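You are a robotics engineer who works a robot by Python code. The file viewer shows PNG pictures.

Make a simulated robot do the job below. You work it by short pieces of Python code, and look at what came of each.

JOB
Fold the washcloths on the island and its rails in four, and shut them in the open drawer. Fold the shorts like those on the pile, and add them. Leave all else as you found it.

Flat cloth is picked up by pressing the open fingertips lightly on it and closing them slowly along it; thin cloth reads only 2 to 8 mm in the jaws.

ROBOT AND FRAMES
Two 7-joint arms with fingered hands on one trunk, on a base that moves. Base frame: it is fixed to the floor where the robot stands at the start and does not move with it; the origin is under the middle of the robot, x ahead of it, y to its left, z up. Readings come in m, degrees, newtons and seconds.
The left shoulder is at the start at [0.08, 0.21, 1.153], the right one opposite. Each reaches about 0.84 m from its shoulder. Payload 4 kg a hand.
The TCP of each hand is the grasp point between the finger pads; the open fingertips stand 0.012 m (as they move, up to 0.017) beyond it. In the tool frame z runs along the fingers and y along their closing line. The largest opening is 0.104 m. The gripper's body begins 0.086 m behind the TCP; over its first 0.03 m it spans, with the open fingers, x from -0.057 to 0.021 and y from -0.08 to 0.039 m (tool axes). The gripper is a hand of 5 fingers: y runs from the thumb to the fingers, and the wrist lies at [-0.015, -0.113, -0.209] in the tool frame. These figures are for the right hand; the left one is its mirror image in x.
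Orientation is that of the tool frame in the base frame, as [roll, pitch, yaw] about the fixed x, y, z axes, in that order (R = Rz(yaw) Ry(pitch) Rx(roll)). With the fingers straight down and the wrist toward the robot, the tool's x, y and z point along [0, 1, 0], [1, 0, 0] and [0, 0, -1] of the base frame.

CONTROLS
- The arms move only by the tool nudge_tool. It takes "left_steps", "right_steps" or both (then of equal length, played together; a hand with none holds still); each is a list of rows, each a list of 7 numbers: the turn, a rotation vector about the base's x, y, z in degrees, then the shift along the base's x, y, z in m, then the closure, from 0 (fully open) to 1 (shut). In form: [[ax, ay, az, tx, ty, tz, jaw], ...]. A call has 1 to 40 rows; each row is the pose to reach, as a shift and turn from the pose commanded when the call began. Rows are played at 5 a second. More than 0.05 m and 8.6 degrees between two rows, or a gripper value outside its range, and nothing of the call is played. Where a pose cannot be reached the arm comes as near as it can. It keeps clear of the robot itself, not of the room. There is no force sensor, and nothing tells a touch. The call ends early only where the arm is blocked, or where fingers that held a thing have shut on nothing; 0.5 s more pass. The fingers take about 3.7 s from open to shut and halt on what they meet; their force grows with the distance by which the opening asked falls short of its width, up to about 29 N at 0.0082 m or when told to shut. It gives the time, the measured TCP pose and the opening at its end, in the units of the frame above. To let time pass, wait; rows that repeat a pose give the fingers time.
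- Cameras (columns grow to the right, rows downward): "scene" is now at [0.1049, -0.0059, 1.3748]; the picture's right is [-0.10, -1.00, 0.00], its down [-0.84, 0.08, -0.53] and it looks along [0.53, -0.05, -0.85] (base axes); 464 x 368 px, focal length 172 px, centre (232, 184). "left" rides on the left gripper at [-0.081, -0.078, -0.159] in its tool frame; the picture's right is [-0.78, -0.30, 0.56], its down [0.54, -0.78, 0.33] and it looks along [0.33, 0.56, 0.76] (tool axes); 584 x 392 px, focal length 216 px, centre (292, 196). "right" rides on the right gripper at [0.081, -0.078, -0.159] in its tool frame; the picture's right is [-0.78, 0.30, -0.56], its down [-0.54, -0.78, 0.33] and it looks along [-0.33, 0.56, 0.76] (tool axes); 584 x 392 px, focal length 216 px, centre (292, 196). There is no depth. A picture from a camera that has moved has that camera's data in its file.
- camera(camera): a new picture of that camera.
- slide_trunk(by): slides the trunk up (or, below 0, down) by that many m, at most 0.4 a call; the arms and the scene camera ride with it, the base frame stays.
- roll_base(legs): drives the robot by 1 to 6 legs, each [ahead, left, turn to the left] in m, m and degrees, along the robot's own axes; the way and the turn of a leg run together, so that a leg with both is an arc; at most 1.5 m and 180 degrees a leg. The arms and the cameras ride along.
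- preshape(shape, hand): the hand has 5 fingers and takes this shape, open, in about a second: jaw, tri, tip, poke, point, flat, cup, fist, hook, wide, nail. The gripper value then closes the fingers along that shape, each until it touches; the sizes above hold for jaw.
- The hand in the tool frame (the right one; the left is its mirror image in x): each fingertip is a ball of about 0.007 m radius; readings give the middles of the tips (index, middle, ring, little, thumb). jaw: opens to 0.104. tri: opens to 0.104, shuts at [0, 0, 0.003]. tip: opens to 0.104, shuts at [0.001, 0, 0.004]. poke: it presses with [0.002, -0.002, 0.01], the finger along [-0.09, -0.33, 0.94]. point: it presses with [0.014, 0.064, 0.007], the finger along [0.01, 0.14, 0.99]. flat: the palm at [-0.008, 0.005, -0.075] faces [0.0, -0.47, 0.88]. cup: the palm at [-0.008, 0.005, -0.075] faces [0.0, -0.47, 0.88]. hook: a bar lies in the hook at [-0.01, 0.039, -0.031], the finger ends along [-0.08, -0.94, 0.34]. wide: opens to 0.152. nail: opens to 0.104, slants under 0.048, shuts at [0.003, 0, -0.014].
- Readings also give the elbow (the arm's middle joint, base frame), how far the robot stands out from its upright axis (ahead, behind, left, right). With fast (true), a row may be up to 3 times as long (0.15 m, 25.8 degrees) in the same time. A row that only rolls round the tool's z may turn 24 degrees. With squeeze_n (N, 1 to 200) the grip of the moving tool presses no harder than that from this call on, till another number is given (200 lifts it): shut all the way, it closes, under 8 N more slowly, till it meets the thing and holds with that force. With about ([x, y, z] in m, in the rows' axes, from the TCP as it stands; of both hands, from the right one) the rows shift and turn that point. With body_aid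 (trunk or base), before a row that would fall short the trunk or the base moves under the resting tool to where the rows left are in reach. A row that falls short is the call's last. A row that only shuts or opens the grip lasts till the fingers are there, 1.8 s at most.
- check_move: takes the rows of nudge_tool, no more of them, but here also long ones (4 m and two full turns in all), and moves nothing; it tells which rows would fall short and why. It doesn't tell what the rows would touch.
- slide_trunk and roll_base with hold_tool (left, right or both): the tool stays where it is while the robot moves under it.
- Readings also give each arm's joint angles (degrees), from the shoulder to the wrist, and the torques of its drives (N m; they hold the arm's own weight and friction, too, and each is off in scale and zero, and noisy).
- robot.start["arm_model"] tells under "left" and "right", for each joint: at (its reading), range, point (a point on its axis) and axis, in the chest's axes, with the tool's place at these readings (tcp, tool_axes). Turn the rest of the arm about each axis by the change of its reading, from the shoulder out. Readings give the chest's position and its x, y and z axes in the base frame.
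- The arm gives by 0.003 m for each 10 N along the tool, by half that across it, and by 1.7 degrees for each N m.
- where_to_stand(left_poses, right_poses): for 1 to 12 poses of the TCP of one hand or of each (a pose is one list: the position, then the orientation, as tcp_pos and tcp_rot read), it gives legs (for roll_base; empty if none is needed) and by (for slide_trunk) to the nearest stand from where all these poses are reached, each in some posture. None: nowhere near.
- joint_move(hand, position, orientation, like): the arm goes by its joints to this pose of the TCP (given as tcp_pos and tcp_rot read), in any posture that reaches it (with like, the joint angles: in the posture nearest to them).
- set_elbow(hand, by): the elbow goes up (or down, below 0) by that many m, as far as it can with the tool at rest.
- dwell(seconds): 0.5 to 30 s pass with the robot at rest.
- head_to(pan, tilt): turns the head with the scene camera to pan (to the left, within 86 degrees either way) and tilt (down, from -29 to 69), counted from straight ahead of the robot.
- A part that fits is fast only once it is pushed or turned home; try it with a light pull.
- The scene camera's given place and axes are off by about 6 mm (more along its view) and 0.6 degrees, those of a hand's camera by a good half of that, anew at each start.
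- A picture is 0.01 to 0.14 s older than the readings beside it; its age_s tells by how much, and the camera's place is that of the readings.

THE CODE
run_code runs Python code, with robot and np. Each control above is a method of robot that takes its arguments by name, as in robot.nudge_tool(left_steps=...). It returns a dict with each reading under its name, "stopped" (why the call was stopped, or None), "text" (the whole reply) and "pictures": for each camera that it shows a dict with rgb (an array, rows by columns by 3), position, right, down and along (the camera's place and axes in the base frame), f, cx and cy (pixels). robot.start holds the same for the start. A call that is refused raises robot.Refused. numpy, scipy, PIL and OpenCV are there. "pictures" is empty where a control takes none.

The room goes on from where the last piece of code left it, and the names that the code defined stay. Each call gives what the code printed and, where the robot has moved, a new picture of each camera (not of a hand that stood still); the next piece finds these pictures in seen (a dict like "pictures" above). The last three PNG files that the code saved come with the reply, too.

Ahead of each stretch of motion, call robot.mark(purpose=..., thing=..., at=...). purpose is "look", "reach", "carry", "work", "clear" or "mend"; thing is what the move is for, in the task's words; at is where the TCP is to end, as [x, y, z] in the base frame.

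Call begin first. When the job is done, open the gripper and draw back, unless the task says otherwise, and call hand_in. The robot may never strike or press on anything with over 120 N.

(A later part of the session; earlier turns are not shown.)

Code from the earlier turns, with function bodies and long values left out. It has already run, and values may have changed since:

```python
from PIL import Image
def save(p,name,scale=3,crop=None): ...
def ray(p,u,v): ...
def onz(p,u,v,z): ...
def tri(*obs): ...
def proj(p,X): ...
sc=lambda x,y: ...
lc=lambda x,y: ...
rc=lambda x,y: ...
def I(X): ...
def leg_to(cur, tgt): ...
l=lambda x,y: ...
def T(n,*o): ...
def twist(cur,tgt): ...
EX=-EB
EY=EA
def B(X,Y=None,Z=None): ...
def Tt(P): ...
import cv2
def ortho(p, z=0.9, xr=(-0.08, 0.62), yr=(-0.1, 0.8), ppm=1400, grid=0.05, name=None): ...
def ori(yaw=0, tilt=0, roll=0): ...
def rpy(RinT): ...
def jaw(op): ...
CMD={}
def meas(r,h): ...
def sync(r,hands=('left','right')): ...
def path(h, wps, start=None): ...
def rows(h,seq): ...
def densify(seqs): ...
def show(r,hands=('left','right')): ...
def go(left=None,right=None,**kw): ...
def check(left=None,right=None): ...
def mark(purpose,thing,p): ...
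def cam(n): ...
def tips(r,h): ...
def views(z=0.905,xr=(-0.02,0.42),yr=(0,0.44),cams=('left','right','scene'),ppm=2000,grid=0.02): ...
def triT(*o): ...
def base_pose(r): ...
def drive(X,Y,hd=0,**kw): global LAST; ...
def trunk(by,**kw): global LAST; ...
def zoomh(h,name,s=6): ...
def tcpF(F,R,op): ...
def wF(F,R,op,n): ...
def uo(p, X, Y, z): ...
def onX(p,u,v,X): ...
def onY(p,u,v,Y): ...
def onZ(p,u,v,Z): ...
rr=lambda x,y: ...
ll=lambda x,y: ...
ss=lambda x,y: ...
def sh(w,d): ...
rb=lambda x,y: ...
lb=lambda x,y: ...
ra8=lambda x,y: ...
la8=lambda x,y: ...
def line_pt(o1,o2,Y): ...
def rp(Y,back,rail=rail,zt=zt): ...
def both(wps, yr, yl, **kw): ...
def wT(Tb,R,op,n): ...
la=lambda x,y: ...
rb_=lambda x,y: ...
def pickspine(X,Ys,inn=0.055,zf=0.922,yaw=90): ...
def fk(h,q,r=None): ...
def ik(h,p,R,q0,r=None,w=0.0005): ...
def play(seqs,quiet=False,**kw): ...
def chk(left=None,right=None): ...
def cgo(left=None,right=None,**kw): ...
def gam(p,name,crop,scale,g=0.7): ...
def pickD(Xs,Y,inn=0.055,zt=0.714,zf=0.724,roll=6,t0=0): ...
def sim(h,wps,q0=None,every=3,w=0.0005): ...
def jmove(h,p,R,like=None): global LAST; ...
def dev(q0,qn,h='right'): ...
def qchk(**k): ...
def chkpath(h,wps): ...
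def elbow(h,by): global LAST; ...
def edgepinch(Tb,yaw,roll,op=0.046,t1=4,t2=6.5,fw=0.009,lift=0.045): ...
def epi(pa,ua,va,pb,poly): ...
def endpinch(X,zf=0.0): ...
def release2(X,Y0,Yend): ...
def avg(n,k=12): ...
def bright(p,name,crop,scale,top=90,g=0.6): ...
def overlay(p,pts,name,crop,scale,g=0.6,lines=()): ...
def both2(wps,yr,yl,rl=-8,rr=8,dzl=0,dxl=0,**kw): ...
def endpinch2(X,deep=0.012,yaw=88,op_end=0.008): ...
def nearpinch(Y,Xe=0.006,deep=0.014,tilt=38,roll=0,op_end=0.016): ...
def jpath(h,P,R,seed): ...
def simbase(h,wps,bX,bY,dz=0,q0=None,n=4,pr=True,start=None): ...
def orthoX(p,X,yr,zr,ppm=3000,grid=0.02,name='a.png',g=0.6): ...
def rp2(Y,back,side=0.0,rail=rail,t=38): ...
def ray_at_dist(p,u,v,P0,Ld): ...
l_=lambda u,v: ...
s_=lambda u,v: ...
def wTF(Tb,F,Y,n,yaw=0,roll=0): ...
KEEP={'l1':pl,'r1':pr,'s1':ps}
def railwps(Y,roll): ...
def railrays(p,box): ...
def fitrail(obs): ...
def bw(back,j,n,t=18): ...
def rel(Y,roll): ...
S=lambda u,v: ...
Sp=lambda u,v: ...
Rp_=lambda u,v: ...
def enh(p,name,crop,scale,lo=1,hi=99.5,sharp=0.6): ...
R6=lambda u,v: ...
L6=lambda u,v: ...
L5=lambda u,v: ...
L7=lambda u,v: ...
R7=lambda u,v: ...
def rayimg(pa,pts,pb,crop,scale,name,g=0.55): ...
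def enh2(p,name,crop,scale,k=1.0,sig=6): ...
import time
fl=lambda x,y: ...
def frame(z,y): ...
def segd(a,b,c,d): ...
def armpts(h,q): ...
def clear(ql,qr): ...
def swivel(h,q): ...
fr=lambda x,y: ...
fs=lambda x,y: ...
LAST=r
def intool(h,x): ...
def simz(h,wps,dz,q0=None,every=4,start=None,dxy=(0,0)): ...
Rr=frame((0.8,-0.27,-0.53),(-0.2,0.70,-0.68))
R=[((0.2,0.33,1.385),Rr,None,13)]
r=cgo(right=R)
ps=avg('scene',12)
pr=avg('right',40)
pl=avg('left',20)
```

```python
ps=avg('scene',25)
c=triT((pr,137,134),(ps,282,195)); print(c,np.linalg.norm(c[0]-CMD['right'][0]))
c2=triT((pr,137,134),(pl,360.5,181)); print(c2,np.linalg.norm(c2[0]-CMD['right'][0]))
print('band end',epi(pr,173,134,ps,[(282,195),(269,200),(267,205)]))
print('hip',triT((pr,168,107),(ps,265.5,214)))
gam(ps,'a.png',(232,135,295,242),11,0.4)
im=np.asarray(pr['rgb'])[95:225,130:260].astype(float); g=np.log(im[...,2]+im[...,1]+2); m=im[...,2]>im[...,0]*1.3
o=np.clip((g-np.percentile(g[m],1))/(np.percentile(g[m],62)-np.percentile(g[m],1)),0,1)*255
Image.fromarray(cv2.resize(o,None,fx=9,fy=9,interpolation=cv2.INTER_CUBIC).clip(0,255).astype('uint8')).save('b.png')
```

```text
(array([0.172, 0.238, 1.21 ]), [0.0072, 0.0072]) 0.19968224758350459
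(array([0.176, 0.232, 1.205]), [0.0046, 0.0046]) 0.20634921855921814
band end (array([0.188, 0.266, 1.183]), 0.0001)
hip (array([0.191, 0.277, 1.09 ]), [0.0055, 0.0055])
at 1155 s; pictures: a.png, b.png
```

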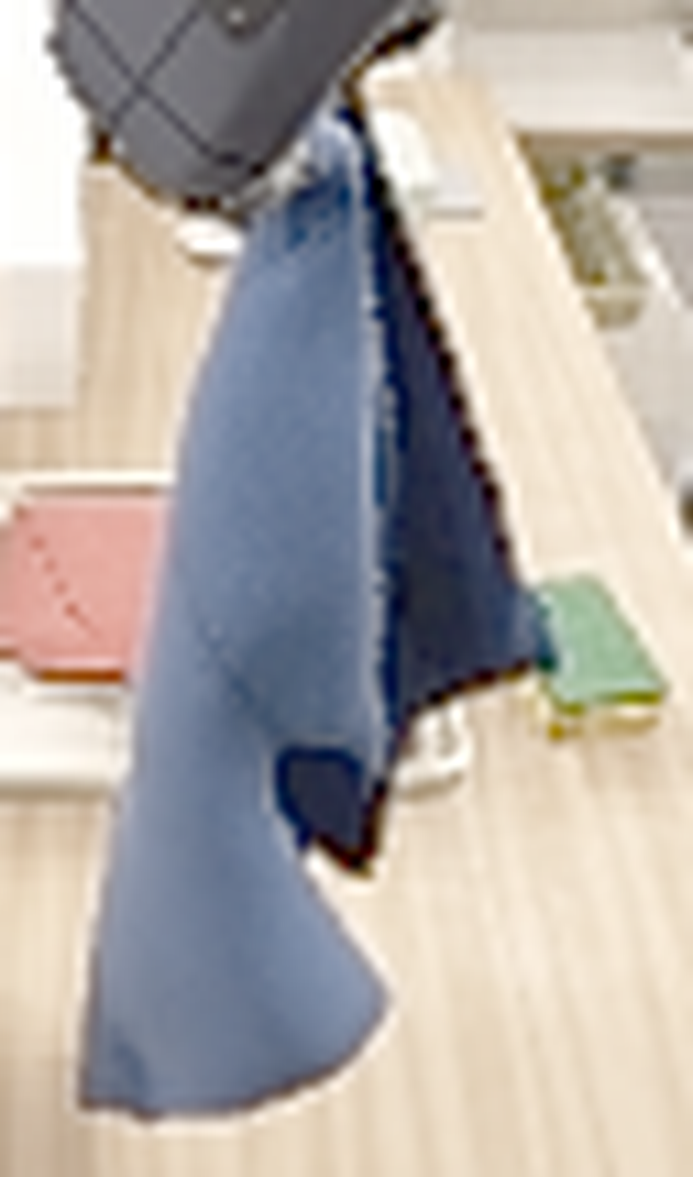

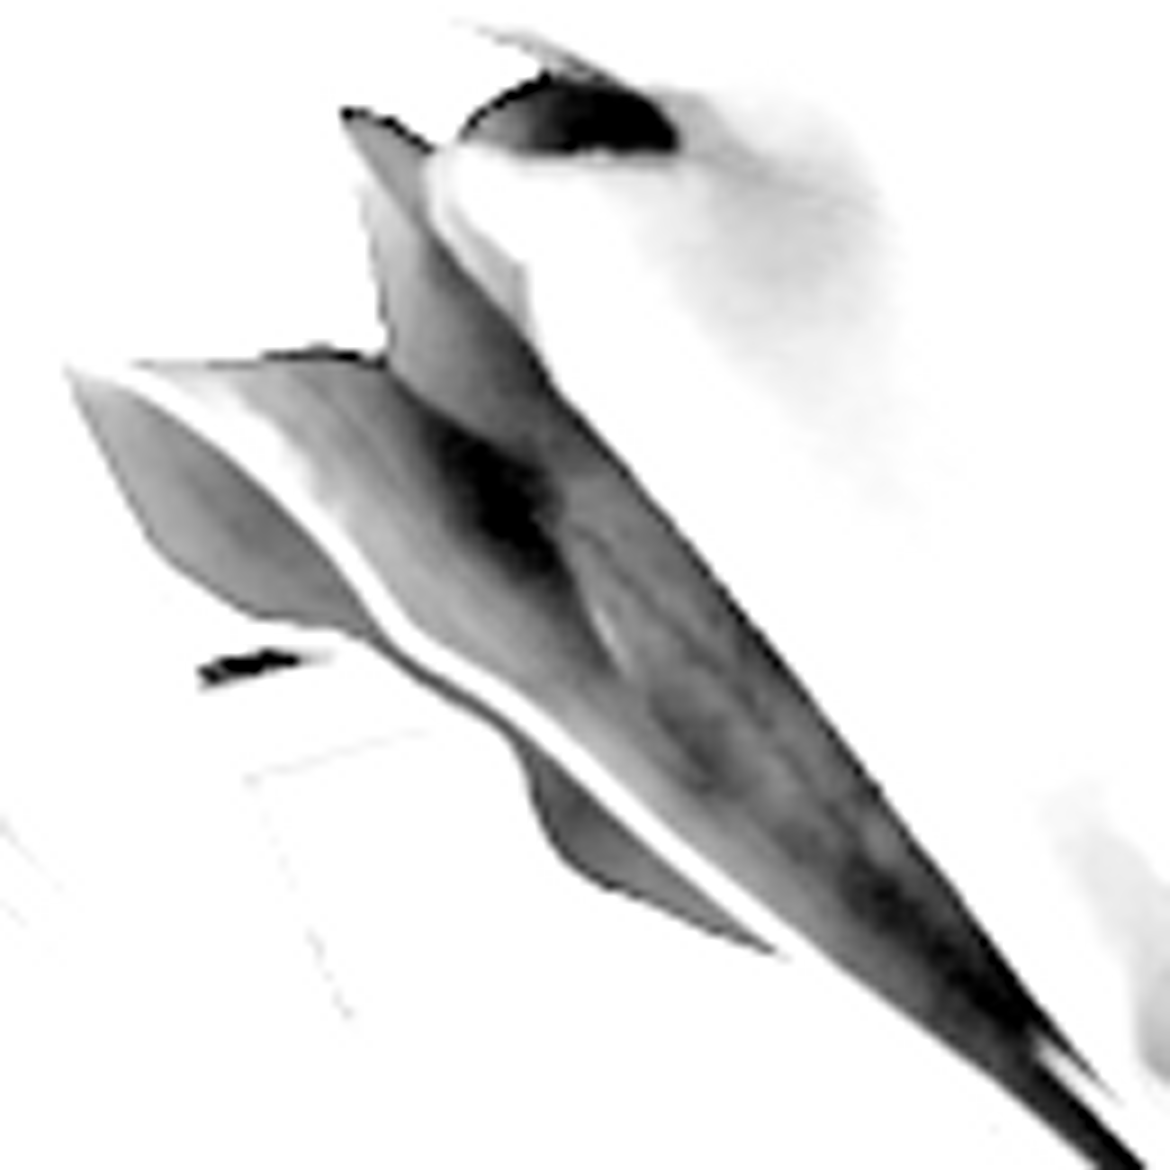

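```python
W=[ori(62,12,-12),ori(0,26,12),ori(-72,12,42)]
prev=CMD['right'][1]; R=[]
for p_,w_ in zip([(0.21,0.31,1.385),(0.225,0.295,1.385),(0.24,0.29,1.385)],W):
    d=(w_*prev.inv()); n=int(d.magnitude()*57.3/8.2)+1; print(d.as_rotvec(degrees=True).round(0),n); R.append((p_,w_,None,n)); prev=w_
N=sum(x[3] for x in R)
L=[((0.17,0.56,1.225),ori(-35,45,-20),None,10),((0.145,0.50,1.22),ori(18,8,-68),jaw(0.055),N-10)]
q=sim('right',R,every=4); ql=sim('left',L,every=5); print(swivel('right',q)[0],swivel('left',ql)[0],clear(ql,q).min())
print(chkpath('right',R),chkpath('left',L))
```

```text
[ 58.  27. -49.] 10
[ 28.  -0. -53.] 8
[ 33.  -6. -60.] 9
[0.2  0.32 1.38] [  19.   95.  -44.   76.   73. -100.  -57.] 0.0 elb [-0.01  0.09  1.37] wr [0.09 0.27 1.59]
[0.21 0.31 1.38] [ 22.  89. -36.  75.  74. -96. -35.] 0.0 elb [-0.01  0.08  1.34] wr [0.11 0.21 1.58]
[0.21 0.31 1.38] [ 26.  81. -33.  84.  65. -89.  -8.] 0.0 elb [-0.03  0.06  1.3 ] wr [0.09 0.19 1.55]
[0.22 0.3  1.38] [ 26.  76. -35.  96.  44. -88.  23.] 0.0 elb [-0.03  0.07  1.28] wr [0.05 0.21 1.53]
[0.23 0.29 1.38] [ 20.  74. -39. 101.  20. -96.  54.] 0.0 elb [-0.03  0.09  1.27] wr [0.03 0.27 1.51]
[0.24 0.29 1.38] [  10.   75.  -42.   97.   -0. -109.   81.] 0.0 elb [-0.01  0.14  1.27] wr [0.03 0.33 1.5 ]
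[0.24 0.29 1.38] [  -9.   70.  -26.   87.  -31. -115.   85.] 0.0 elb [-0.01  0.24  1.25] wr [0.05 0.38 1.5 ]
[0.18 0.56 1.23] [ 16.  36.  10.  82.  83. -93. -55.] 0.0 elb [-0.13  0.66  1.11] wr [0.1  0.78 1.26]
[0.17 0.56 1.23] [ 14.  28.  10.  98.  72. -83. -39.] 0.0 elb [-0.17  0.65  1.09] wr [0.04 0.75 1.28]
[0.16 0.55 1.22] [ 11.  22.  11. 104.  68. -76. -21.] 0.0 elb [-0.19  0.63  1.08] wr [0.02 0.73 1.27]
[0.15 0.52 1.22] [  6.  16.  11. 111.  59. -68.   1.] 0.0 elb [-0.23  0.62  1.07] wr [-0.01  0.69  1.26]
[0.15 0.5  1.22] [  0.  11.   9. 117.  48. -63.  25.] 0.0 elb [-0.25  0.62  1.07] wr [-0.03  0.66  1.27]
[0.14 0.5  1.22] [ -1.  10.   9. 118.  43. -63.  35.] 0.0 elb [-0.25  0.62  1.07] wr [-0.03  0.65  1.27]
25.816956186655265 -1.7121948260440978 0.26
(False, "right hand would fall short: row 25, 26, 27 (row 25: the arm would meet the robot's body; short by 0.0 m and 73.0 degrees; another posture o") (True, 'every row is in reach\nleft fingertips at the last pose, as now bent (base frame): [[1.212, 0.304, 1.232], [1.219, 0.306, 1.216], [1.253, 0.3')
at 1155 s; pictures: scene
```

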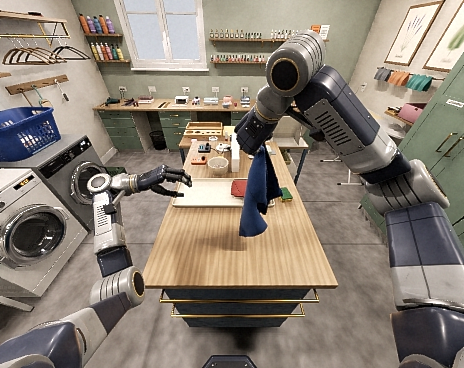

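```python
W=[ori(62,12,-12),ori(0,26,18),ori(-58,12,60)]
prev=CMD['right'][1]; R=[]
for p_,w_ in zip([(0.21,0.31,1.385),(0.225,0.29,1.385),(0.24,0.28,1.385)],W):
    d=(w_*prev.inv()); n=int(d.magnitude()*57.3/8.2)+1; print(d.as_rotvec(degrees=True).round(0),n); R.append((p_,w_,None,n)); prev=w_
N=sum(x[3] for x in R)
L=[((0.17,0.56,1.225),ori(-35,45,-20),None,12),((0.15,0.51,1.225),ori(18,8,-68),jaw(0.055),N-12)]
q=sim('right',R,every=9); ok=chkpath('right',R); print(ok)
if ok[0]:
    r=go(left=L,right=R); show(r)
    time.sleep(2)
    ps=avg('scene',12); pr=avg('right',12); pl=avg('left',25)
    gam(ps,'a.png',(190,100,330,260),7,0.45)
    gam(pl,'b.png',(250,60,584,392),3.4,0.45)
```

```text
[ 58.  27. -49.] 10
[ 32.   3. -51.] 8
[ 42.  -8. -42.] 8
[0.21 0.31 1.38] [ 23.  87. -35.  76.  73. -94. -30.] 0.0 elb [-0.02  0.07  1.33] wr [0.11 0.2  1.57]
[0.22 0.29 1.38] [ 25.  72. -33. 100.  37. -88.  38.] 0.0 elb [-0.04  0.07  1.25] wr [0.04 0.21 1.51]
[0.24 0.28 1.38] [ 11.  59. -34. 107. -10. -95.  94.] 0.0 elb [-0.05  0.14  1.2 ] wr [0.01 0.29 1.45]
(False, "right hand would fall short: row 24, 25, 26 (row 24: the arm would meet the robot's body; short by 0.0 m and 65.0 degrees; another posture o")
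at 1155 s; pictures: scene
```

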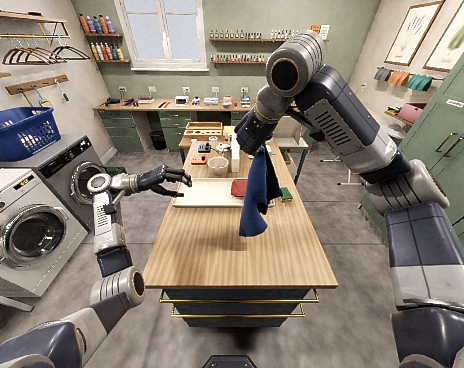

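```python
def mk(pe,we,mid=ori(0,26,18)):
    prev=CMD['right'][1]; R=[]
    p0=CMD['right'][0]; pe=np.array(pe)
    for p_,w_ in zip([p0+(pe-p0)*0.3,p0+(pe-p0)*0.65,pe],[ori(62,12,-12),mid,we]):
        d=(w_*prev.inv()); n=int(d.magnitude()*57.3/8.2)+1; R.append((p_,w_,None,n)); prev=w_
    return R
print(robot.check_move(right_steps=rows('right',path('right',R)))['text'][:600])
for pe,we in [((0.26,0.24,1.375),ori(-58,12,72)),((0.28,0.22,1.375),ori(-62,10,65)),((0.24,0.28,1.375),ori(-55,10,80)),((0.27,0.25,1.375),ori(-68,10,80))]:
    R=mk(pe,we,ori(0,26,28)); q=sim('right',R,every=99); print((we*ori(0,26,28).inv()).as_rotvec(degrees=True).round(0),chkpath('right',R))
```

```text
right hand would fall short: row 24, 25, 26 (row 24: the arm would meet the robot's body; short by 0.0 m and 65.0 degrees; another posture of the arm reaches the last pose; with body_aid the robot looks for a place from which the rows are in reach)
right fingertips at the last pose, as now bent (base frame): [[1.013, 0.176, 1.393], [1.006, 0.182, 1.378], [0.968, 0.238, 1.396], [0.961, 0.246, 1.388], [1.016, 0.187, 1.385]]
[0.26 0.24 1.38] [ 12.  44. -23. 109. -11. -72.  90.] 0.0 elb [-0.1   0.15  1.14] wr [0.02 0.24 1.4 ]
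[ 44.  -9. -41.] (False, "right hand would fall short: row 24, 25, 26 (row 24: the arm would meet the robot's body; short by 0.001 m and 54.0 degrees; another posture")
[0.28 0.22 1.38] [ 13.  53. -25. 103. -11. -81.  91.] 0.0 elb [-0.07  0.14  1.17] wr [0.05 0.24 1.43]
[ 39.  -5. -48.] (False, "right hand would fall short: row 24, 25, 26 (row 24: the arm would meet the robot's body; short by 0.001 m and 65.0 degrees; another posture")
[0.24 0.28 1.38] [  8.  38. -22. 114. -14. -65.  96.] 0.0 elb [-0.12  0.17  1.12] wr [0.   0.25 1.38]
[ 52. -10. -35.] (False, "right hand would fall short: row 24, 25, 26 (row 24: the arm would meet the robot's body; short by 0.0 m and 39.0 degrees; another posture o")
[0.27 0.25 1.38] [  4.  41. -22. 106. -30. -68. 106.] 0.0 elb [-0.1   0.18  1.13] wr [0.03 0.28 1.38]
[ 51. -16. -47.] (False, "right hand would fall short: row 24, 25, 26, 27 (row 24: the arm would meet the robot's body; short by 0.001 m and 47.0 degrees; another pos")
at 1155 s; pictures: scene
```

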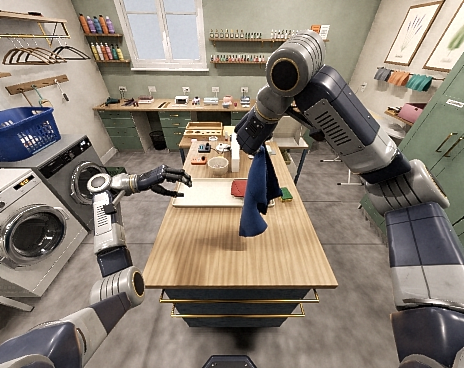

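```python
_rows0=rows
def rows(h,s):
    out=[list(x) for x in _rows0(h,s)]; prev=np.zeros(3)
    for x in out:
        v=np.array(x[:3]); m=np.linalg.norm(v)
        if m>90:
            alt=v*(1-360/m)
            if np.linalg.norm(alt-prev)<np.linalg.norm(v-prev): v=alt
        x[:3]=[float(a) for a in v]; prev=v
    return out
R=mk((0.25,0.27,1.38),ori(-62,12,62),ori(0,26,20)); N=sum(x[3] for x in R)
L=[((0.17,0.56,1.225),ori(-35,45,-20),None,12),((0.15,0.51,1.225),ori(18,8,-68),jaw(0.055),N-12)]
ok=chkpath('right',R); print(ok)
if ok[0]:
    r=go(left=L,right=R); show(r)
    time.sleep(2)
    ps=avg('scene',12); pr=avg('right',12); pl=avg('left',25)
    gam(ps,'a.png',(190,100,330,260),7,0.45)
    gam(pl,'b.png',(250,60,584,392),3.4,0.45)
```

```text
(True, 'every row is in reach\nright fingertips at the last pose, as now bent (base frame): [[1.005, 0.165, 1.388], [0.998, 0.17, 1.373], [0.964, 0.2')
left T [0.1502 0.5093 1.2263] err mm [ 0.2 -0.7  1.3] rot err [ 0.1 -0.1  0.1] open 0.0535 q [  0.  12.  10. 118.  44. -65.  35.] elbow [-0.24  0.62  1.07]
right T [0.2502 0.2695 1.381 ] err mm [ 0.2 -0.5  1. ] rot err [-0.4  0.3 -0.2] open 0.0043 q [ 11.  58. -35. 106. -14. -93.  97.] elbow [-0.05  0.14  1.19]
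left T [0.1502 0.5093 1.2263] err mm [ 0.2 -0.7  1.3] rot err [ 0.1 -0.1  0.1] open 0.0535 q [  0.  12.  10. 118.  44. -65.  35.] elbow [-0.24  0.62  1.07]
right T [0.2502 0.2695 1.381 ] err mm [ 0.2 -0.5  1. ] rot err [-0.4  0.3 -0.2] open 0.0043 q [ 11.  58. -35. 106. -14. -93.  97.] elbow [-0.05  0.14  1.19]
at 1161 s; pictures: scene, right, left, a.png, b.png
```

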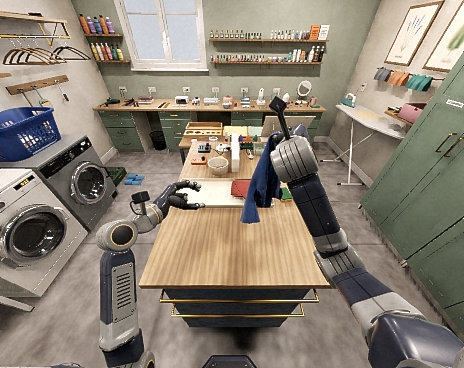

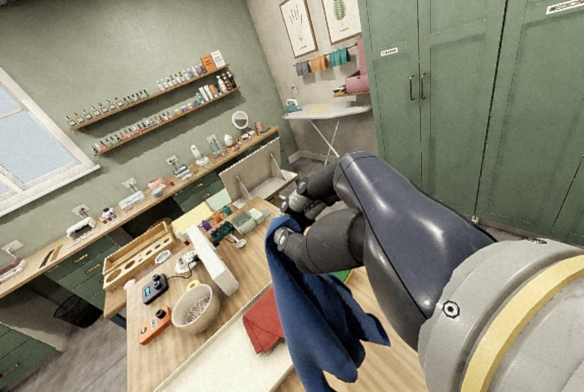

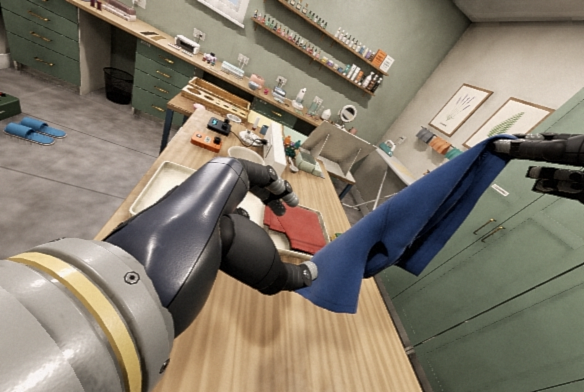

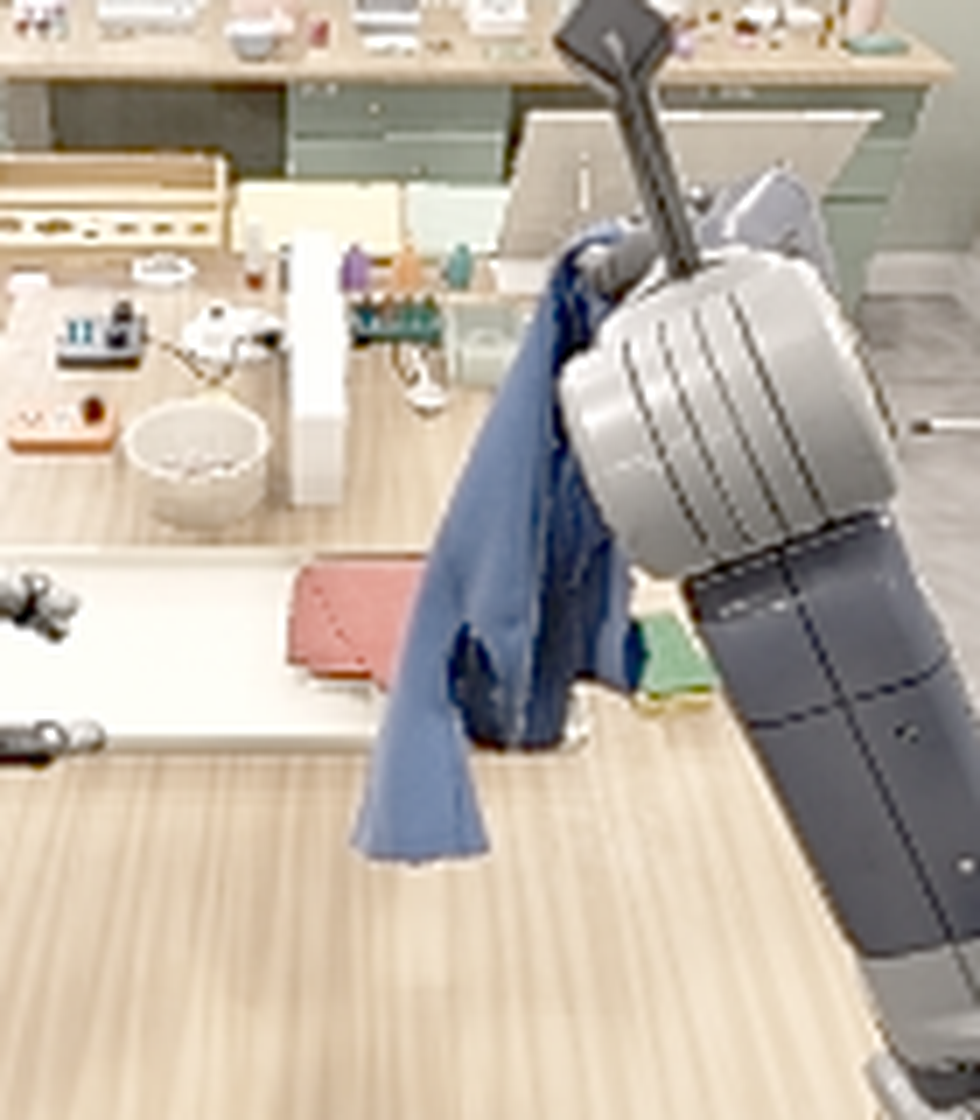

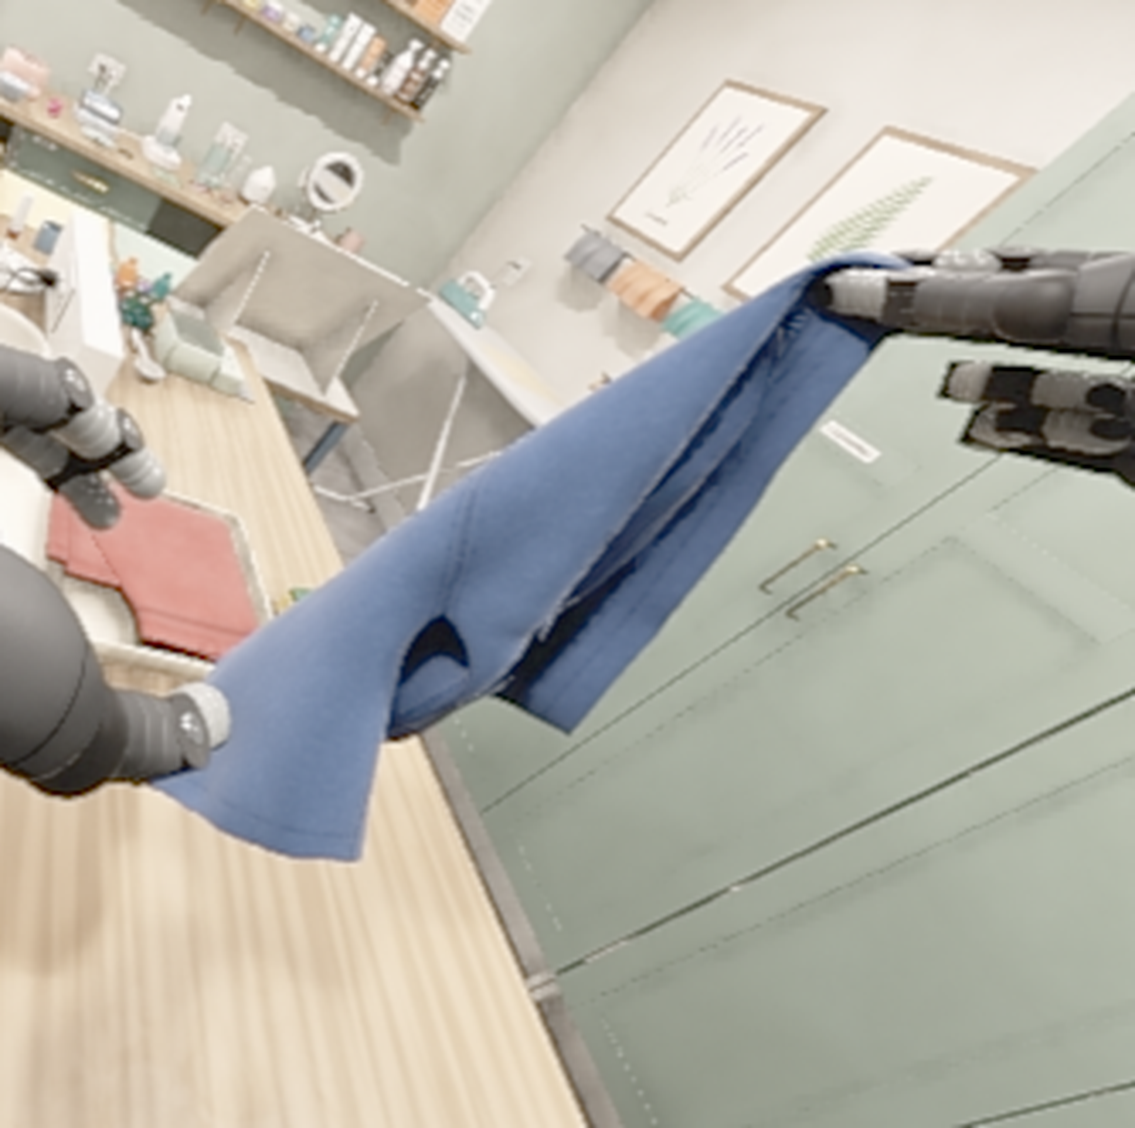

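```python
KEEP['s16'],KEEP['l16'],KEEP['r16']=ps,pl,pr
print('corner',triT((pl,417.5,275.5),(pr,390,346)),triT((pl,417.5,275.5),(ps,281,199)))
print('hem',triT((pl,356,313),(ps,260,222)))
def mk2(wl):
    prev=CMD['right'][1]; R=[]
    for p_,w_ in wl:
        d=(w_*prev.inv()); n=int(d.magnitude()*57.3/8.2)+1; R.append((p_,w_,None,n)); prev=w_
    return R
R=mk2([((0.24,0.27,1.375),ori(-45,-22,55)),((0.22,0.28,1.37),ori(10,-28,25)),((0.20,0.31,1.37),ori(82,-28,-15))])
print([x[3] for x in R])
q=simz('right',R,0.08,every=3)
simz('left',[((0.15,0.42,1.19),ori(18,8,-68),None,3)],0.08)
print(LAST['trunk travel left (down, up)'])
```

```text
corner (array([0.203, 0.233, 1.164]), [0.0014, 0.0014]) (array([0.205, 0.232, 1.162]), [0.0003, 0.0003])
hem (array([0.176, 0.302, 1.066]), [0.0015, 0.0015])
[5, 9, 12]
start [ 15.  43. -41. 108. -22. -82. 102.]
[0.25 0.27 1.38] [ 16.  50. -28. 105.   9. -92.  95.] 0.0 elb [-0.08  0.13  1.24] wr [0.04 0.23 1.49]
[0.24 0.27 1.37] [ 18.  57. -19.  95.  31. -99.  84.] 0.0 elb [-0.06  0.12  1.27] wr [0.08 0.17 1.53]
[0.23 0.27 1.37] [  19.   66.  -19.   80.   44. -105.   62.] 0.0 elb [-0.04  0.11  1.31] wr [0.13 0.15 1.55]
[0.22 0.28 1.37] [  17.   76.  -22.   62.   51. -110.   40.] 0.0 elb [-0.02  0.11  1.36] wr [0.19 0.16 1.57]
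[0.22 0.28 1.37] [  12.   85.  -27.   47.   54. -113.   18.] 0.0 elb [0.   0.13 1.4 ] wr [0.23 0.19 1.59]
[0.21 0.29 1.37] [  10.   87.  -32.   48.   55. -113.   -2.] 0.0 elb [0.   0.14 1.41] wr [0.22 0.23 1.6 ]
[0.21 0.3  1.37] [   8.   87.  -37.   52.   56. -114.  -20.] 0.0 elb [0.01 0.15 1.42] wr [0.21 0.27 1.61]
[0.2  0.31 1.37] [   8.   87.  -41.   58.   57. -114.  -37.] 0.0 elb [0.01 0.15 1.41] wr [0.18 0.3  1.61]
[0.2  0.31 1.37] [   9.   86.  -44.   64.   58. -113.  -49.] 0.0 elb [0.01 0.14 1.41] wr [0.16 0.31 1.61]
start [ -0.   2.  10. 109.  53. -52.  20.]
[0.15 0.42 1.19] [-10.  -0.  -0. 104.  39. -33.  31.] 0.0 elb [-0.31  0.62  1.15] wr [-0.03  0.57  1.24]
[-0.742, 0.098]
at 1161 s; pictures: none, as the robot has not moved
```

```python
r=trunk(0.08,hold_tool='both'); CMD['right']=(CMD['right'][0],CMD['right'][1],1.0)
R=mk2([((0.24,0.27,1.37),ori(-45,-20,55)),((0.22,0.28,1.36),ori(10,-25,25)),((0.21,0.31,1.36),ori(82,-26,-15))])
ok=chkpath('right',R); print(ok)
if ok[0]:
    r=go(right=R); show(r)
    time.sleep(2)
    ps=avg('scene',12); pr=avg('right',12); pl=avg('left',25)
    gam(ps,'a.png',(190,120,330,280),7,0.45)
    gam(pl,'b.png',(250,60,584,392),3.4,0.45)
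```

```text
chest z 1.4462 None
(True, 'every row is in reach\nright fingertips at the last pose, as now bent (base frame): [[1.04, 0.23, 1.353], [1.041, 0.213, 1.359], [1.063, 0.21')
right T [0.2098 0.3101 1.3606] err mm [-0.2  0.1  0.6] rot err [-0.2  0.3 -0.4] open 0.0043 q [  13.   88.  -51.   63.   66. -107.  -47.] elbow [0.   0.12 1.43]
left T [0.1498 0.5093 1.2263] err mm [-0.5  0.   0.3] rot err [ 0.1 -0.1 -0. ] open 0.0535 q [ -1.   2.  10. 110.  53. -52.  20.] elbow [-0.3   0.62  1.15]
right T [0.2098 0.3101 1.3606] err mm [-0.2  0.1  0.6] rot err [-0.2  0.3 -0.4] open 0.0043 q [  13.   88.  -51.   63.   66. -107.  -47.] elbow [0.   0.12 1.43]
at 1181 s; pictures: scene, right, a.png, b.png
```

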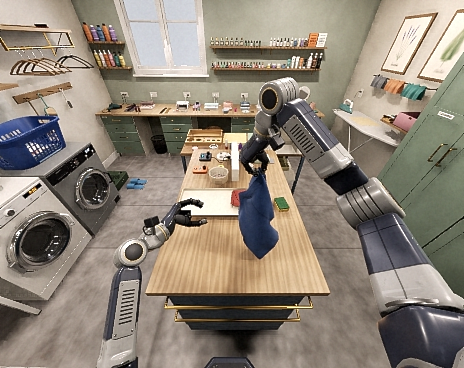

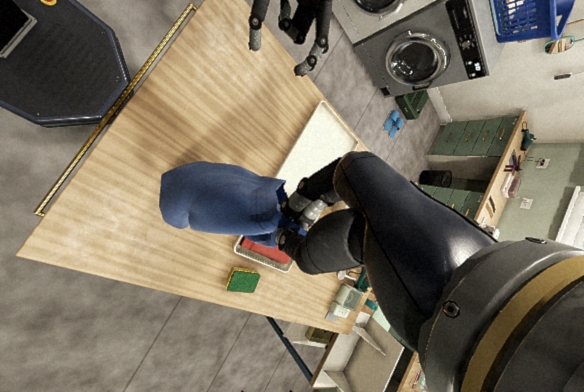

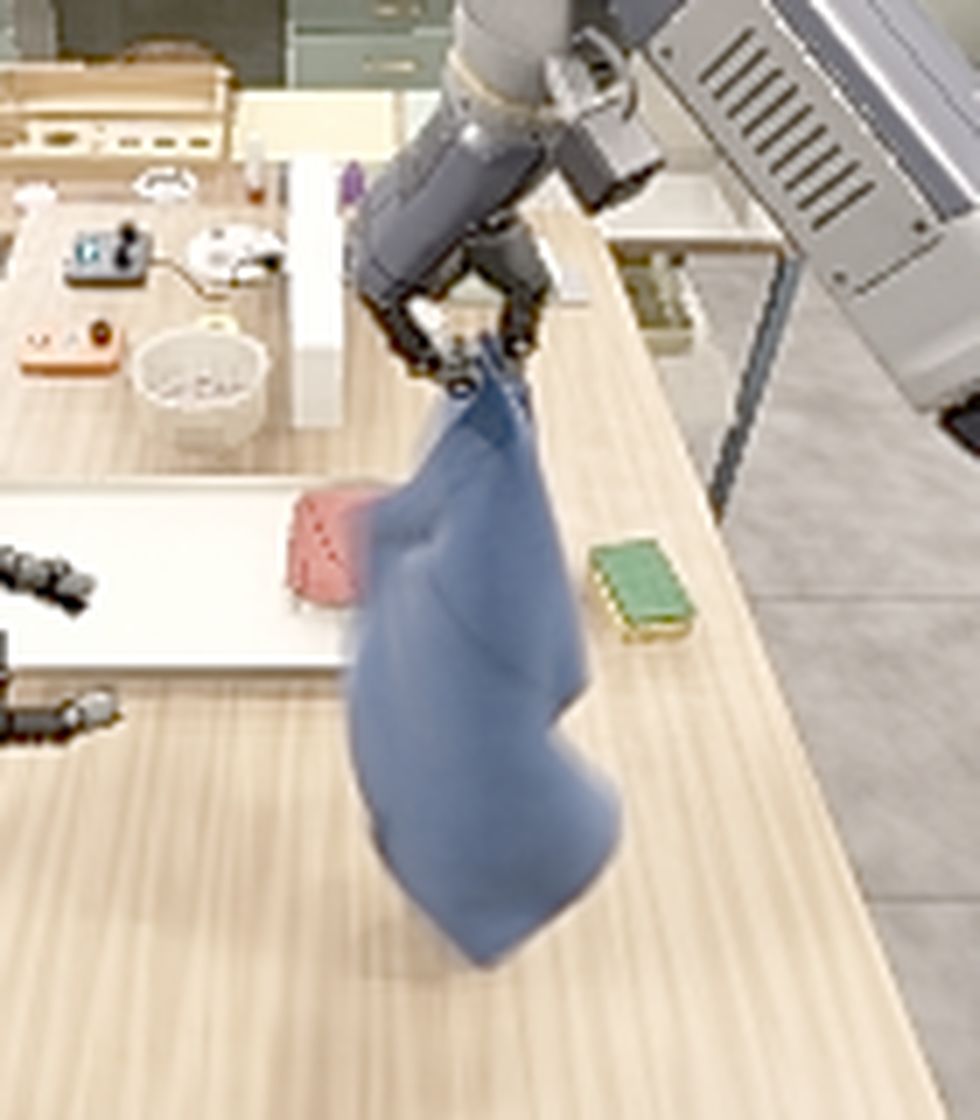

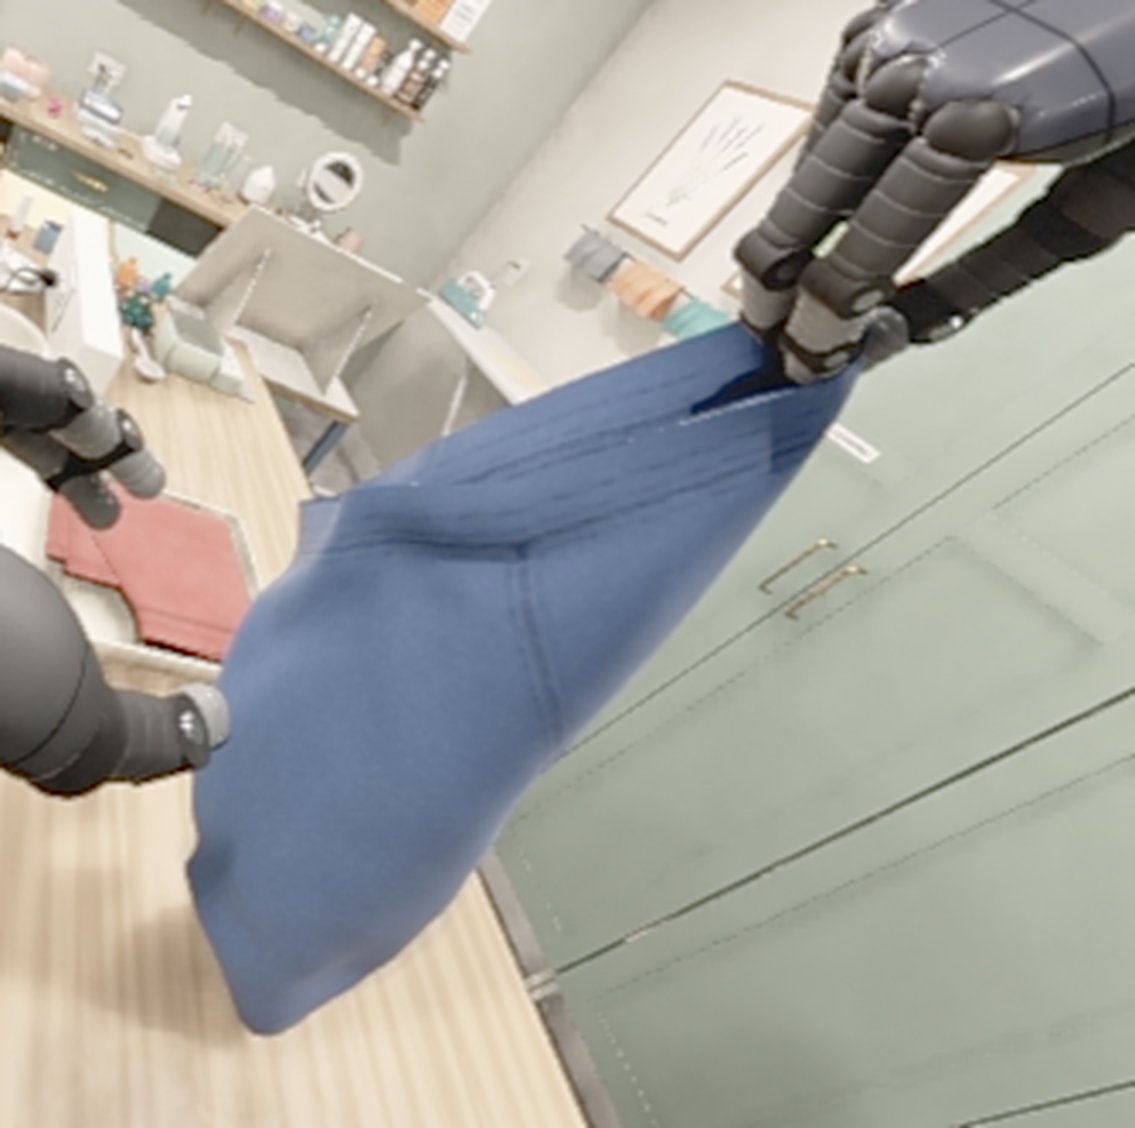

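```python
time.sleep(2)
ps=avg('scene',20); pr=avg('right',25); pl=avg('left',30)
KEEP['s17'],KEEP['l17'],KEEP['r17']=ps,pl,pr
gam(pl,'a.png',(310,140,490,290),6.5,0.5)
gam(pr,'b.png',(220,140,330,265),9,0.5)
gam(ps,'c.png',(225,160,290,265),11,0.45)
```

```text
at 1181 s; pictures: a.png, b.png, c.png
```

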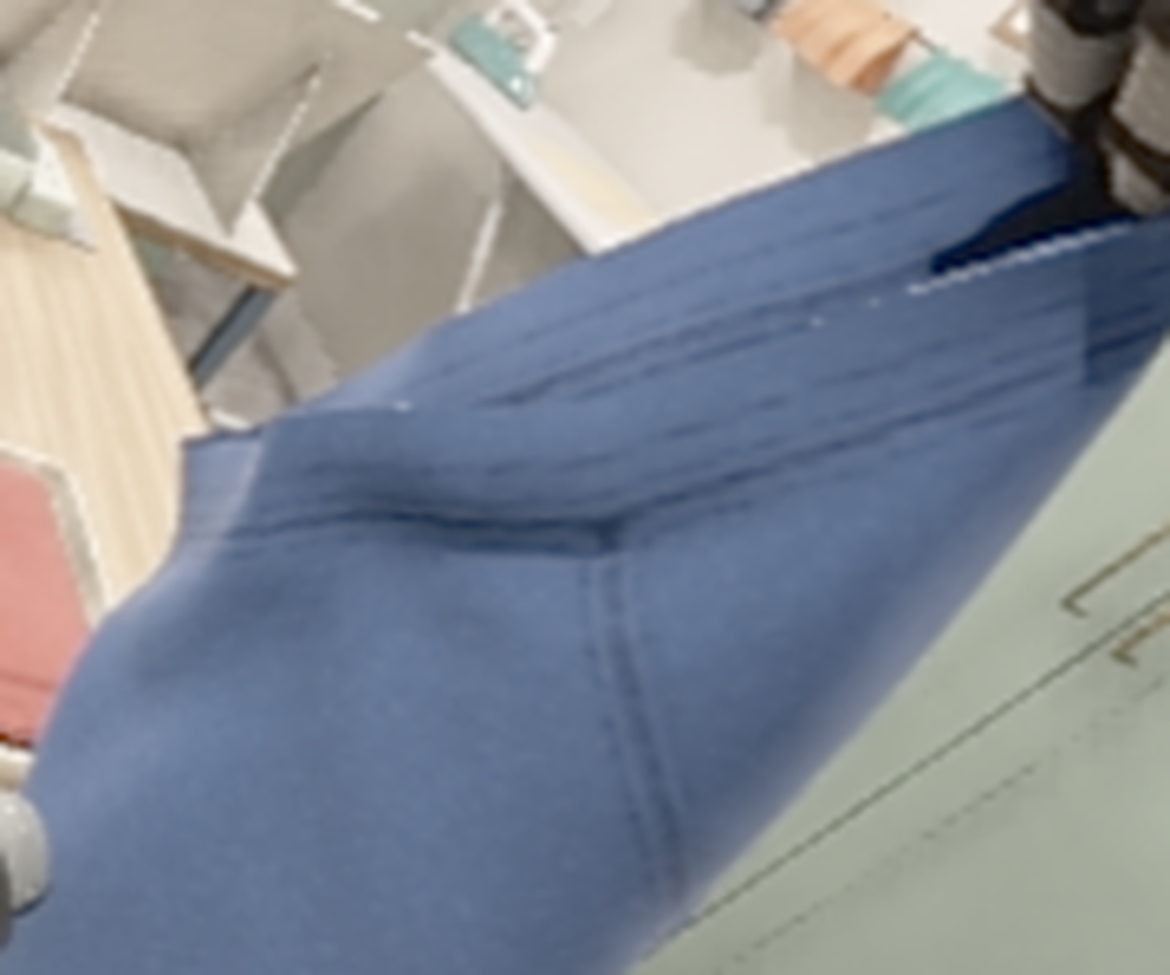

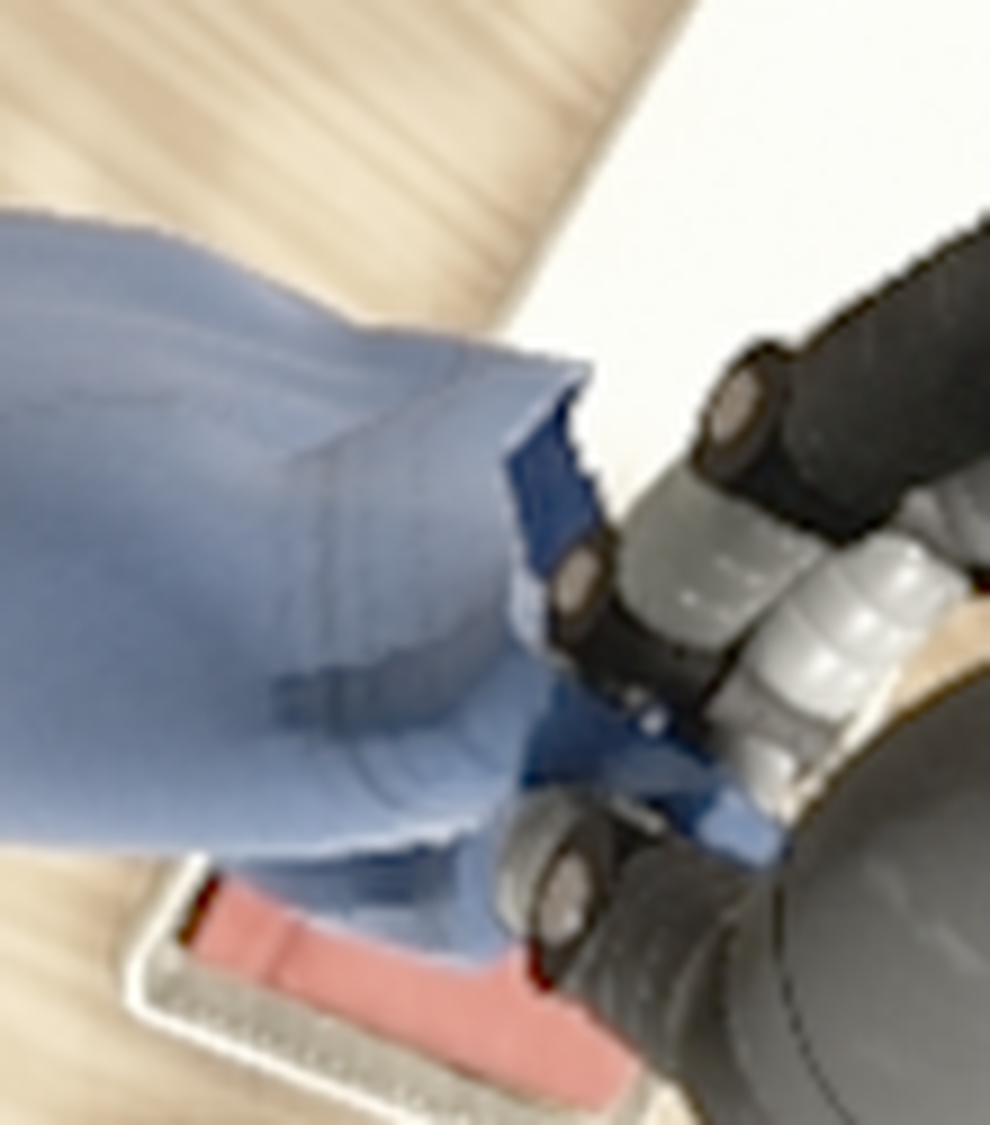

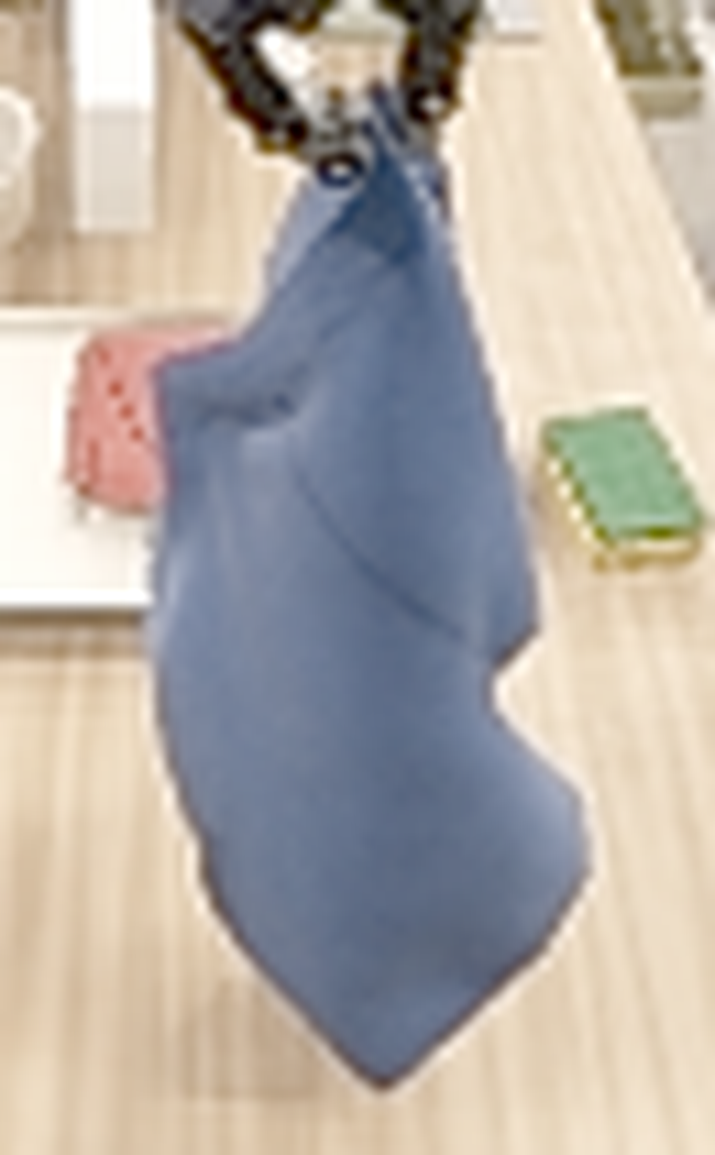

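```python
fl=lambda x,y:(310+x/6.5,140+y/6.5); fr=lambda x,y:(220+x/9,140+y/9); fs=lambda x,y:(225+x/11,160+y/11)
print('r-s',triT((pr,*fr(588,365)),(ps,*fs(160,370))))
print('corner l-s',triT((pl,*fl(185,440)),(ps,*fs(160,370))),'crease l-s',triT((pl,*fl(275,420)),(ps,*fs(160,370))))
print('corner l-r',triT((pl,*fl(185,440)),(pr,*fr(588,365))),'crease l-r',triT((pl,*fl(275,420)),(pr,*fr(588,365))))
print('centre',triT((pl,*fl(610,525)),(ps,*fs(285,405))))
print('hem tip',triT((pl,327,364),(ps,*fs(382,1090))))
rayimg(pl,[fl(185,440),fl(275,420),fl(435,325),fl(180,545),fl(610,525)],pr,(220,140,330,265),9,'a.png',g=0.5)
rayimg(pl,[fl(185,440),fl(275,420),fl(435,325),fl(180,545),fl(610,525)],ps,(225,160,290,265),11,'b.png',g=0.5)
```

```text
r-s (array([0.259, 0.38 , 1.217]), [0.0022, 0.0022])
corner l-s (array([0.298, 0.379, 1.18 ]), [0.002, 0.002]) crease l-s (array([0.271, 0.381, 1.208]), [0.0002, 0.0002])
corner l-r (array([0.28 , 0.387, 1.185]), [0.004, 0.004]) crease l-r (array([0.266, 0.382, 1.208]), [0.0033, 0.0033])
centre (array([0.216, 0.342, 1.244]), [0.0004, 0.0004])
hem tip (array([0.138, 0.285, 0.934]), [0.0049, 0.0049])
at 1181 s; pictures: a.png, b.png
```

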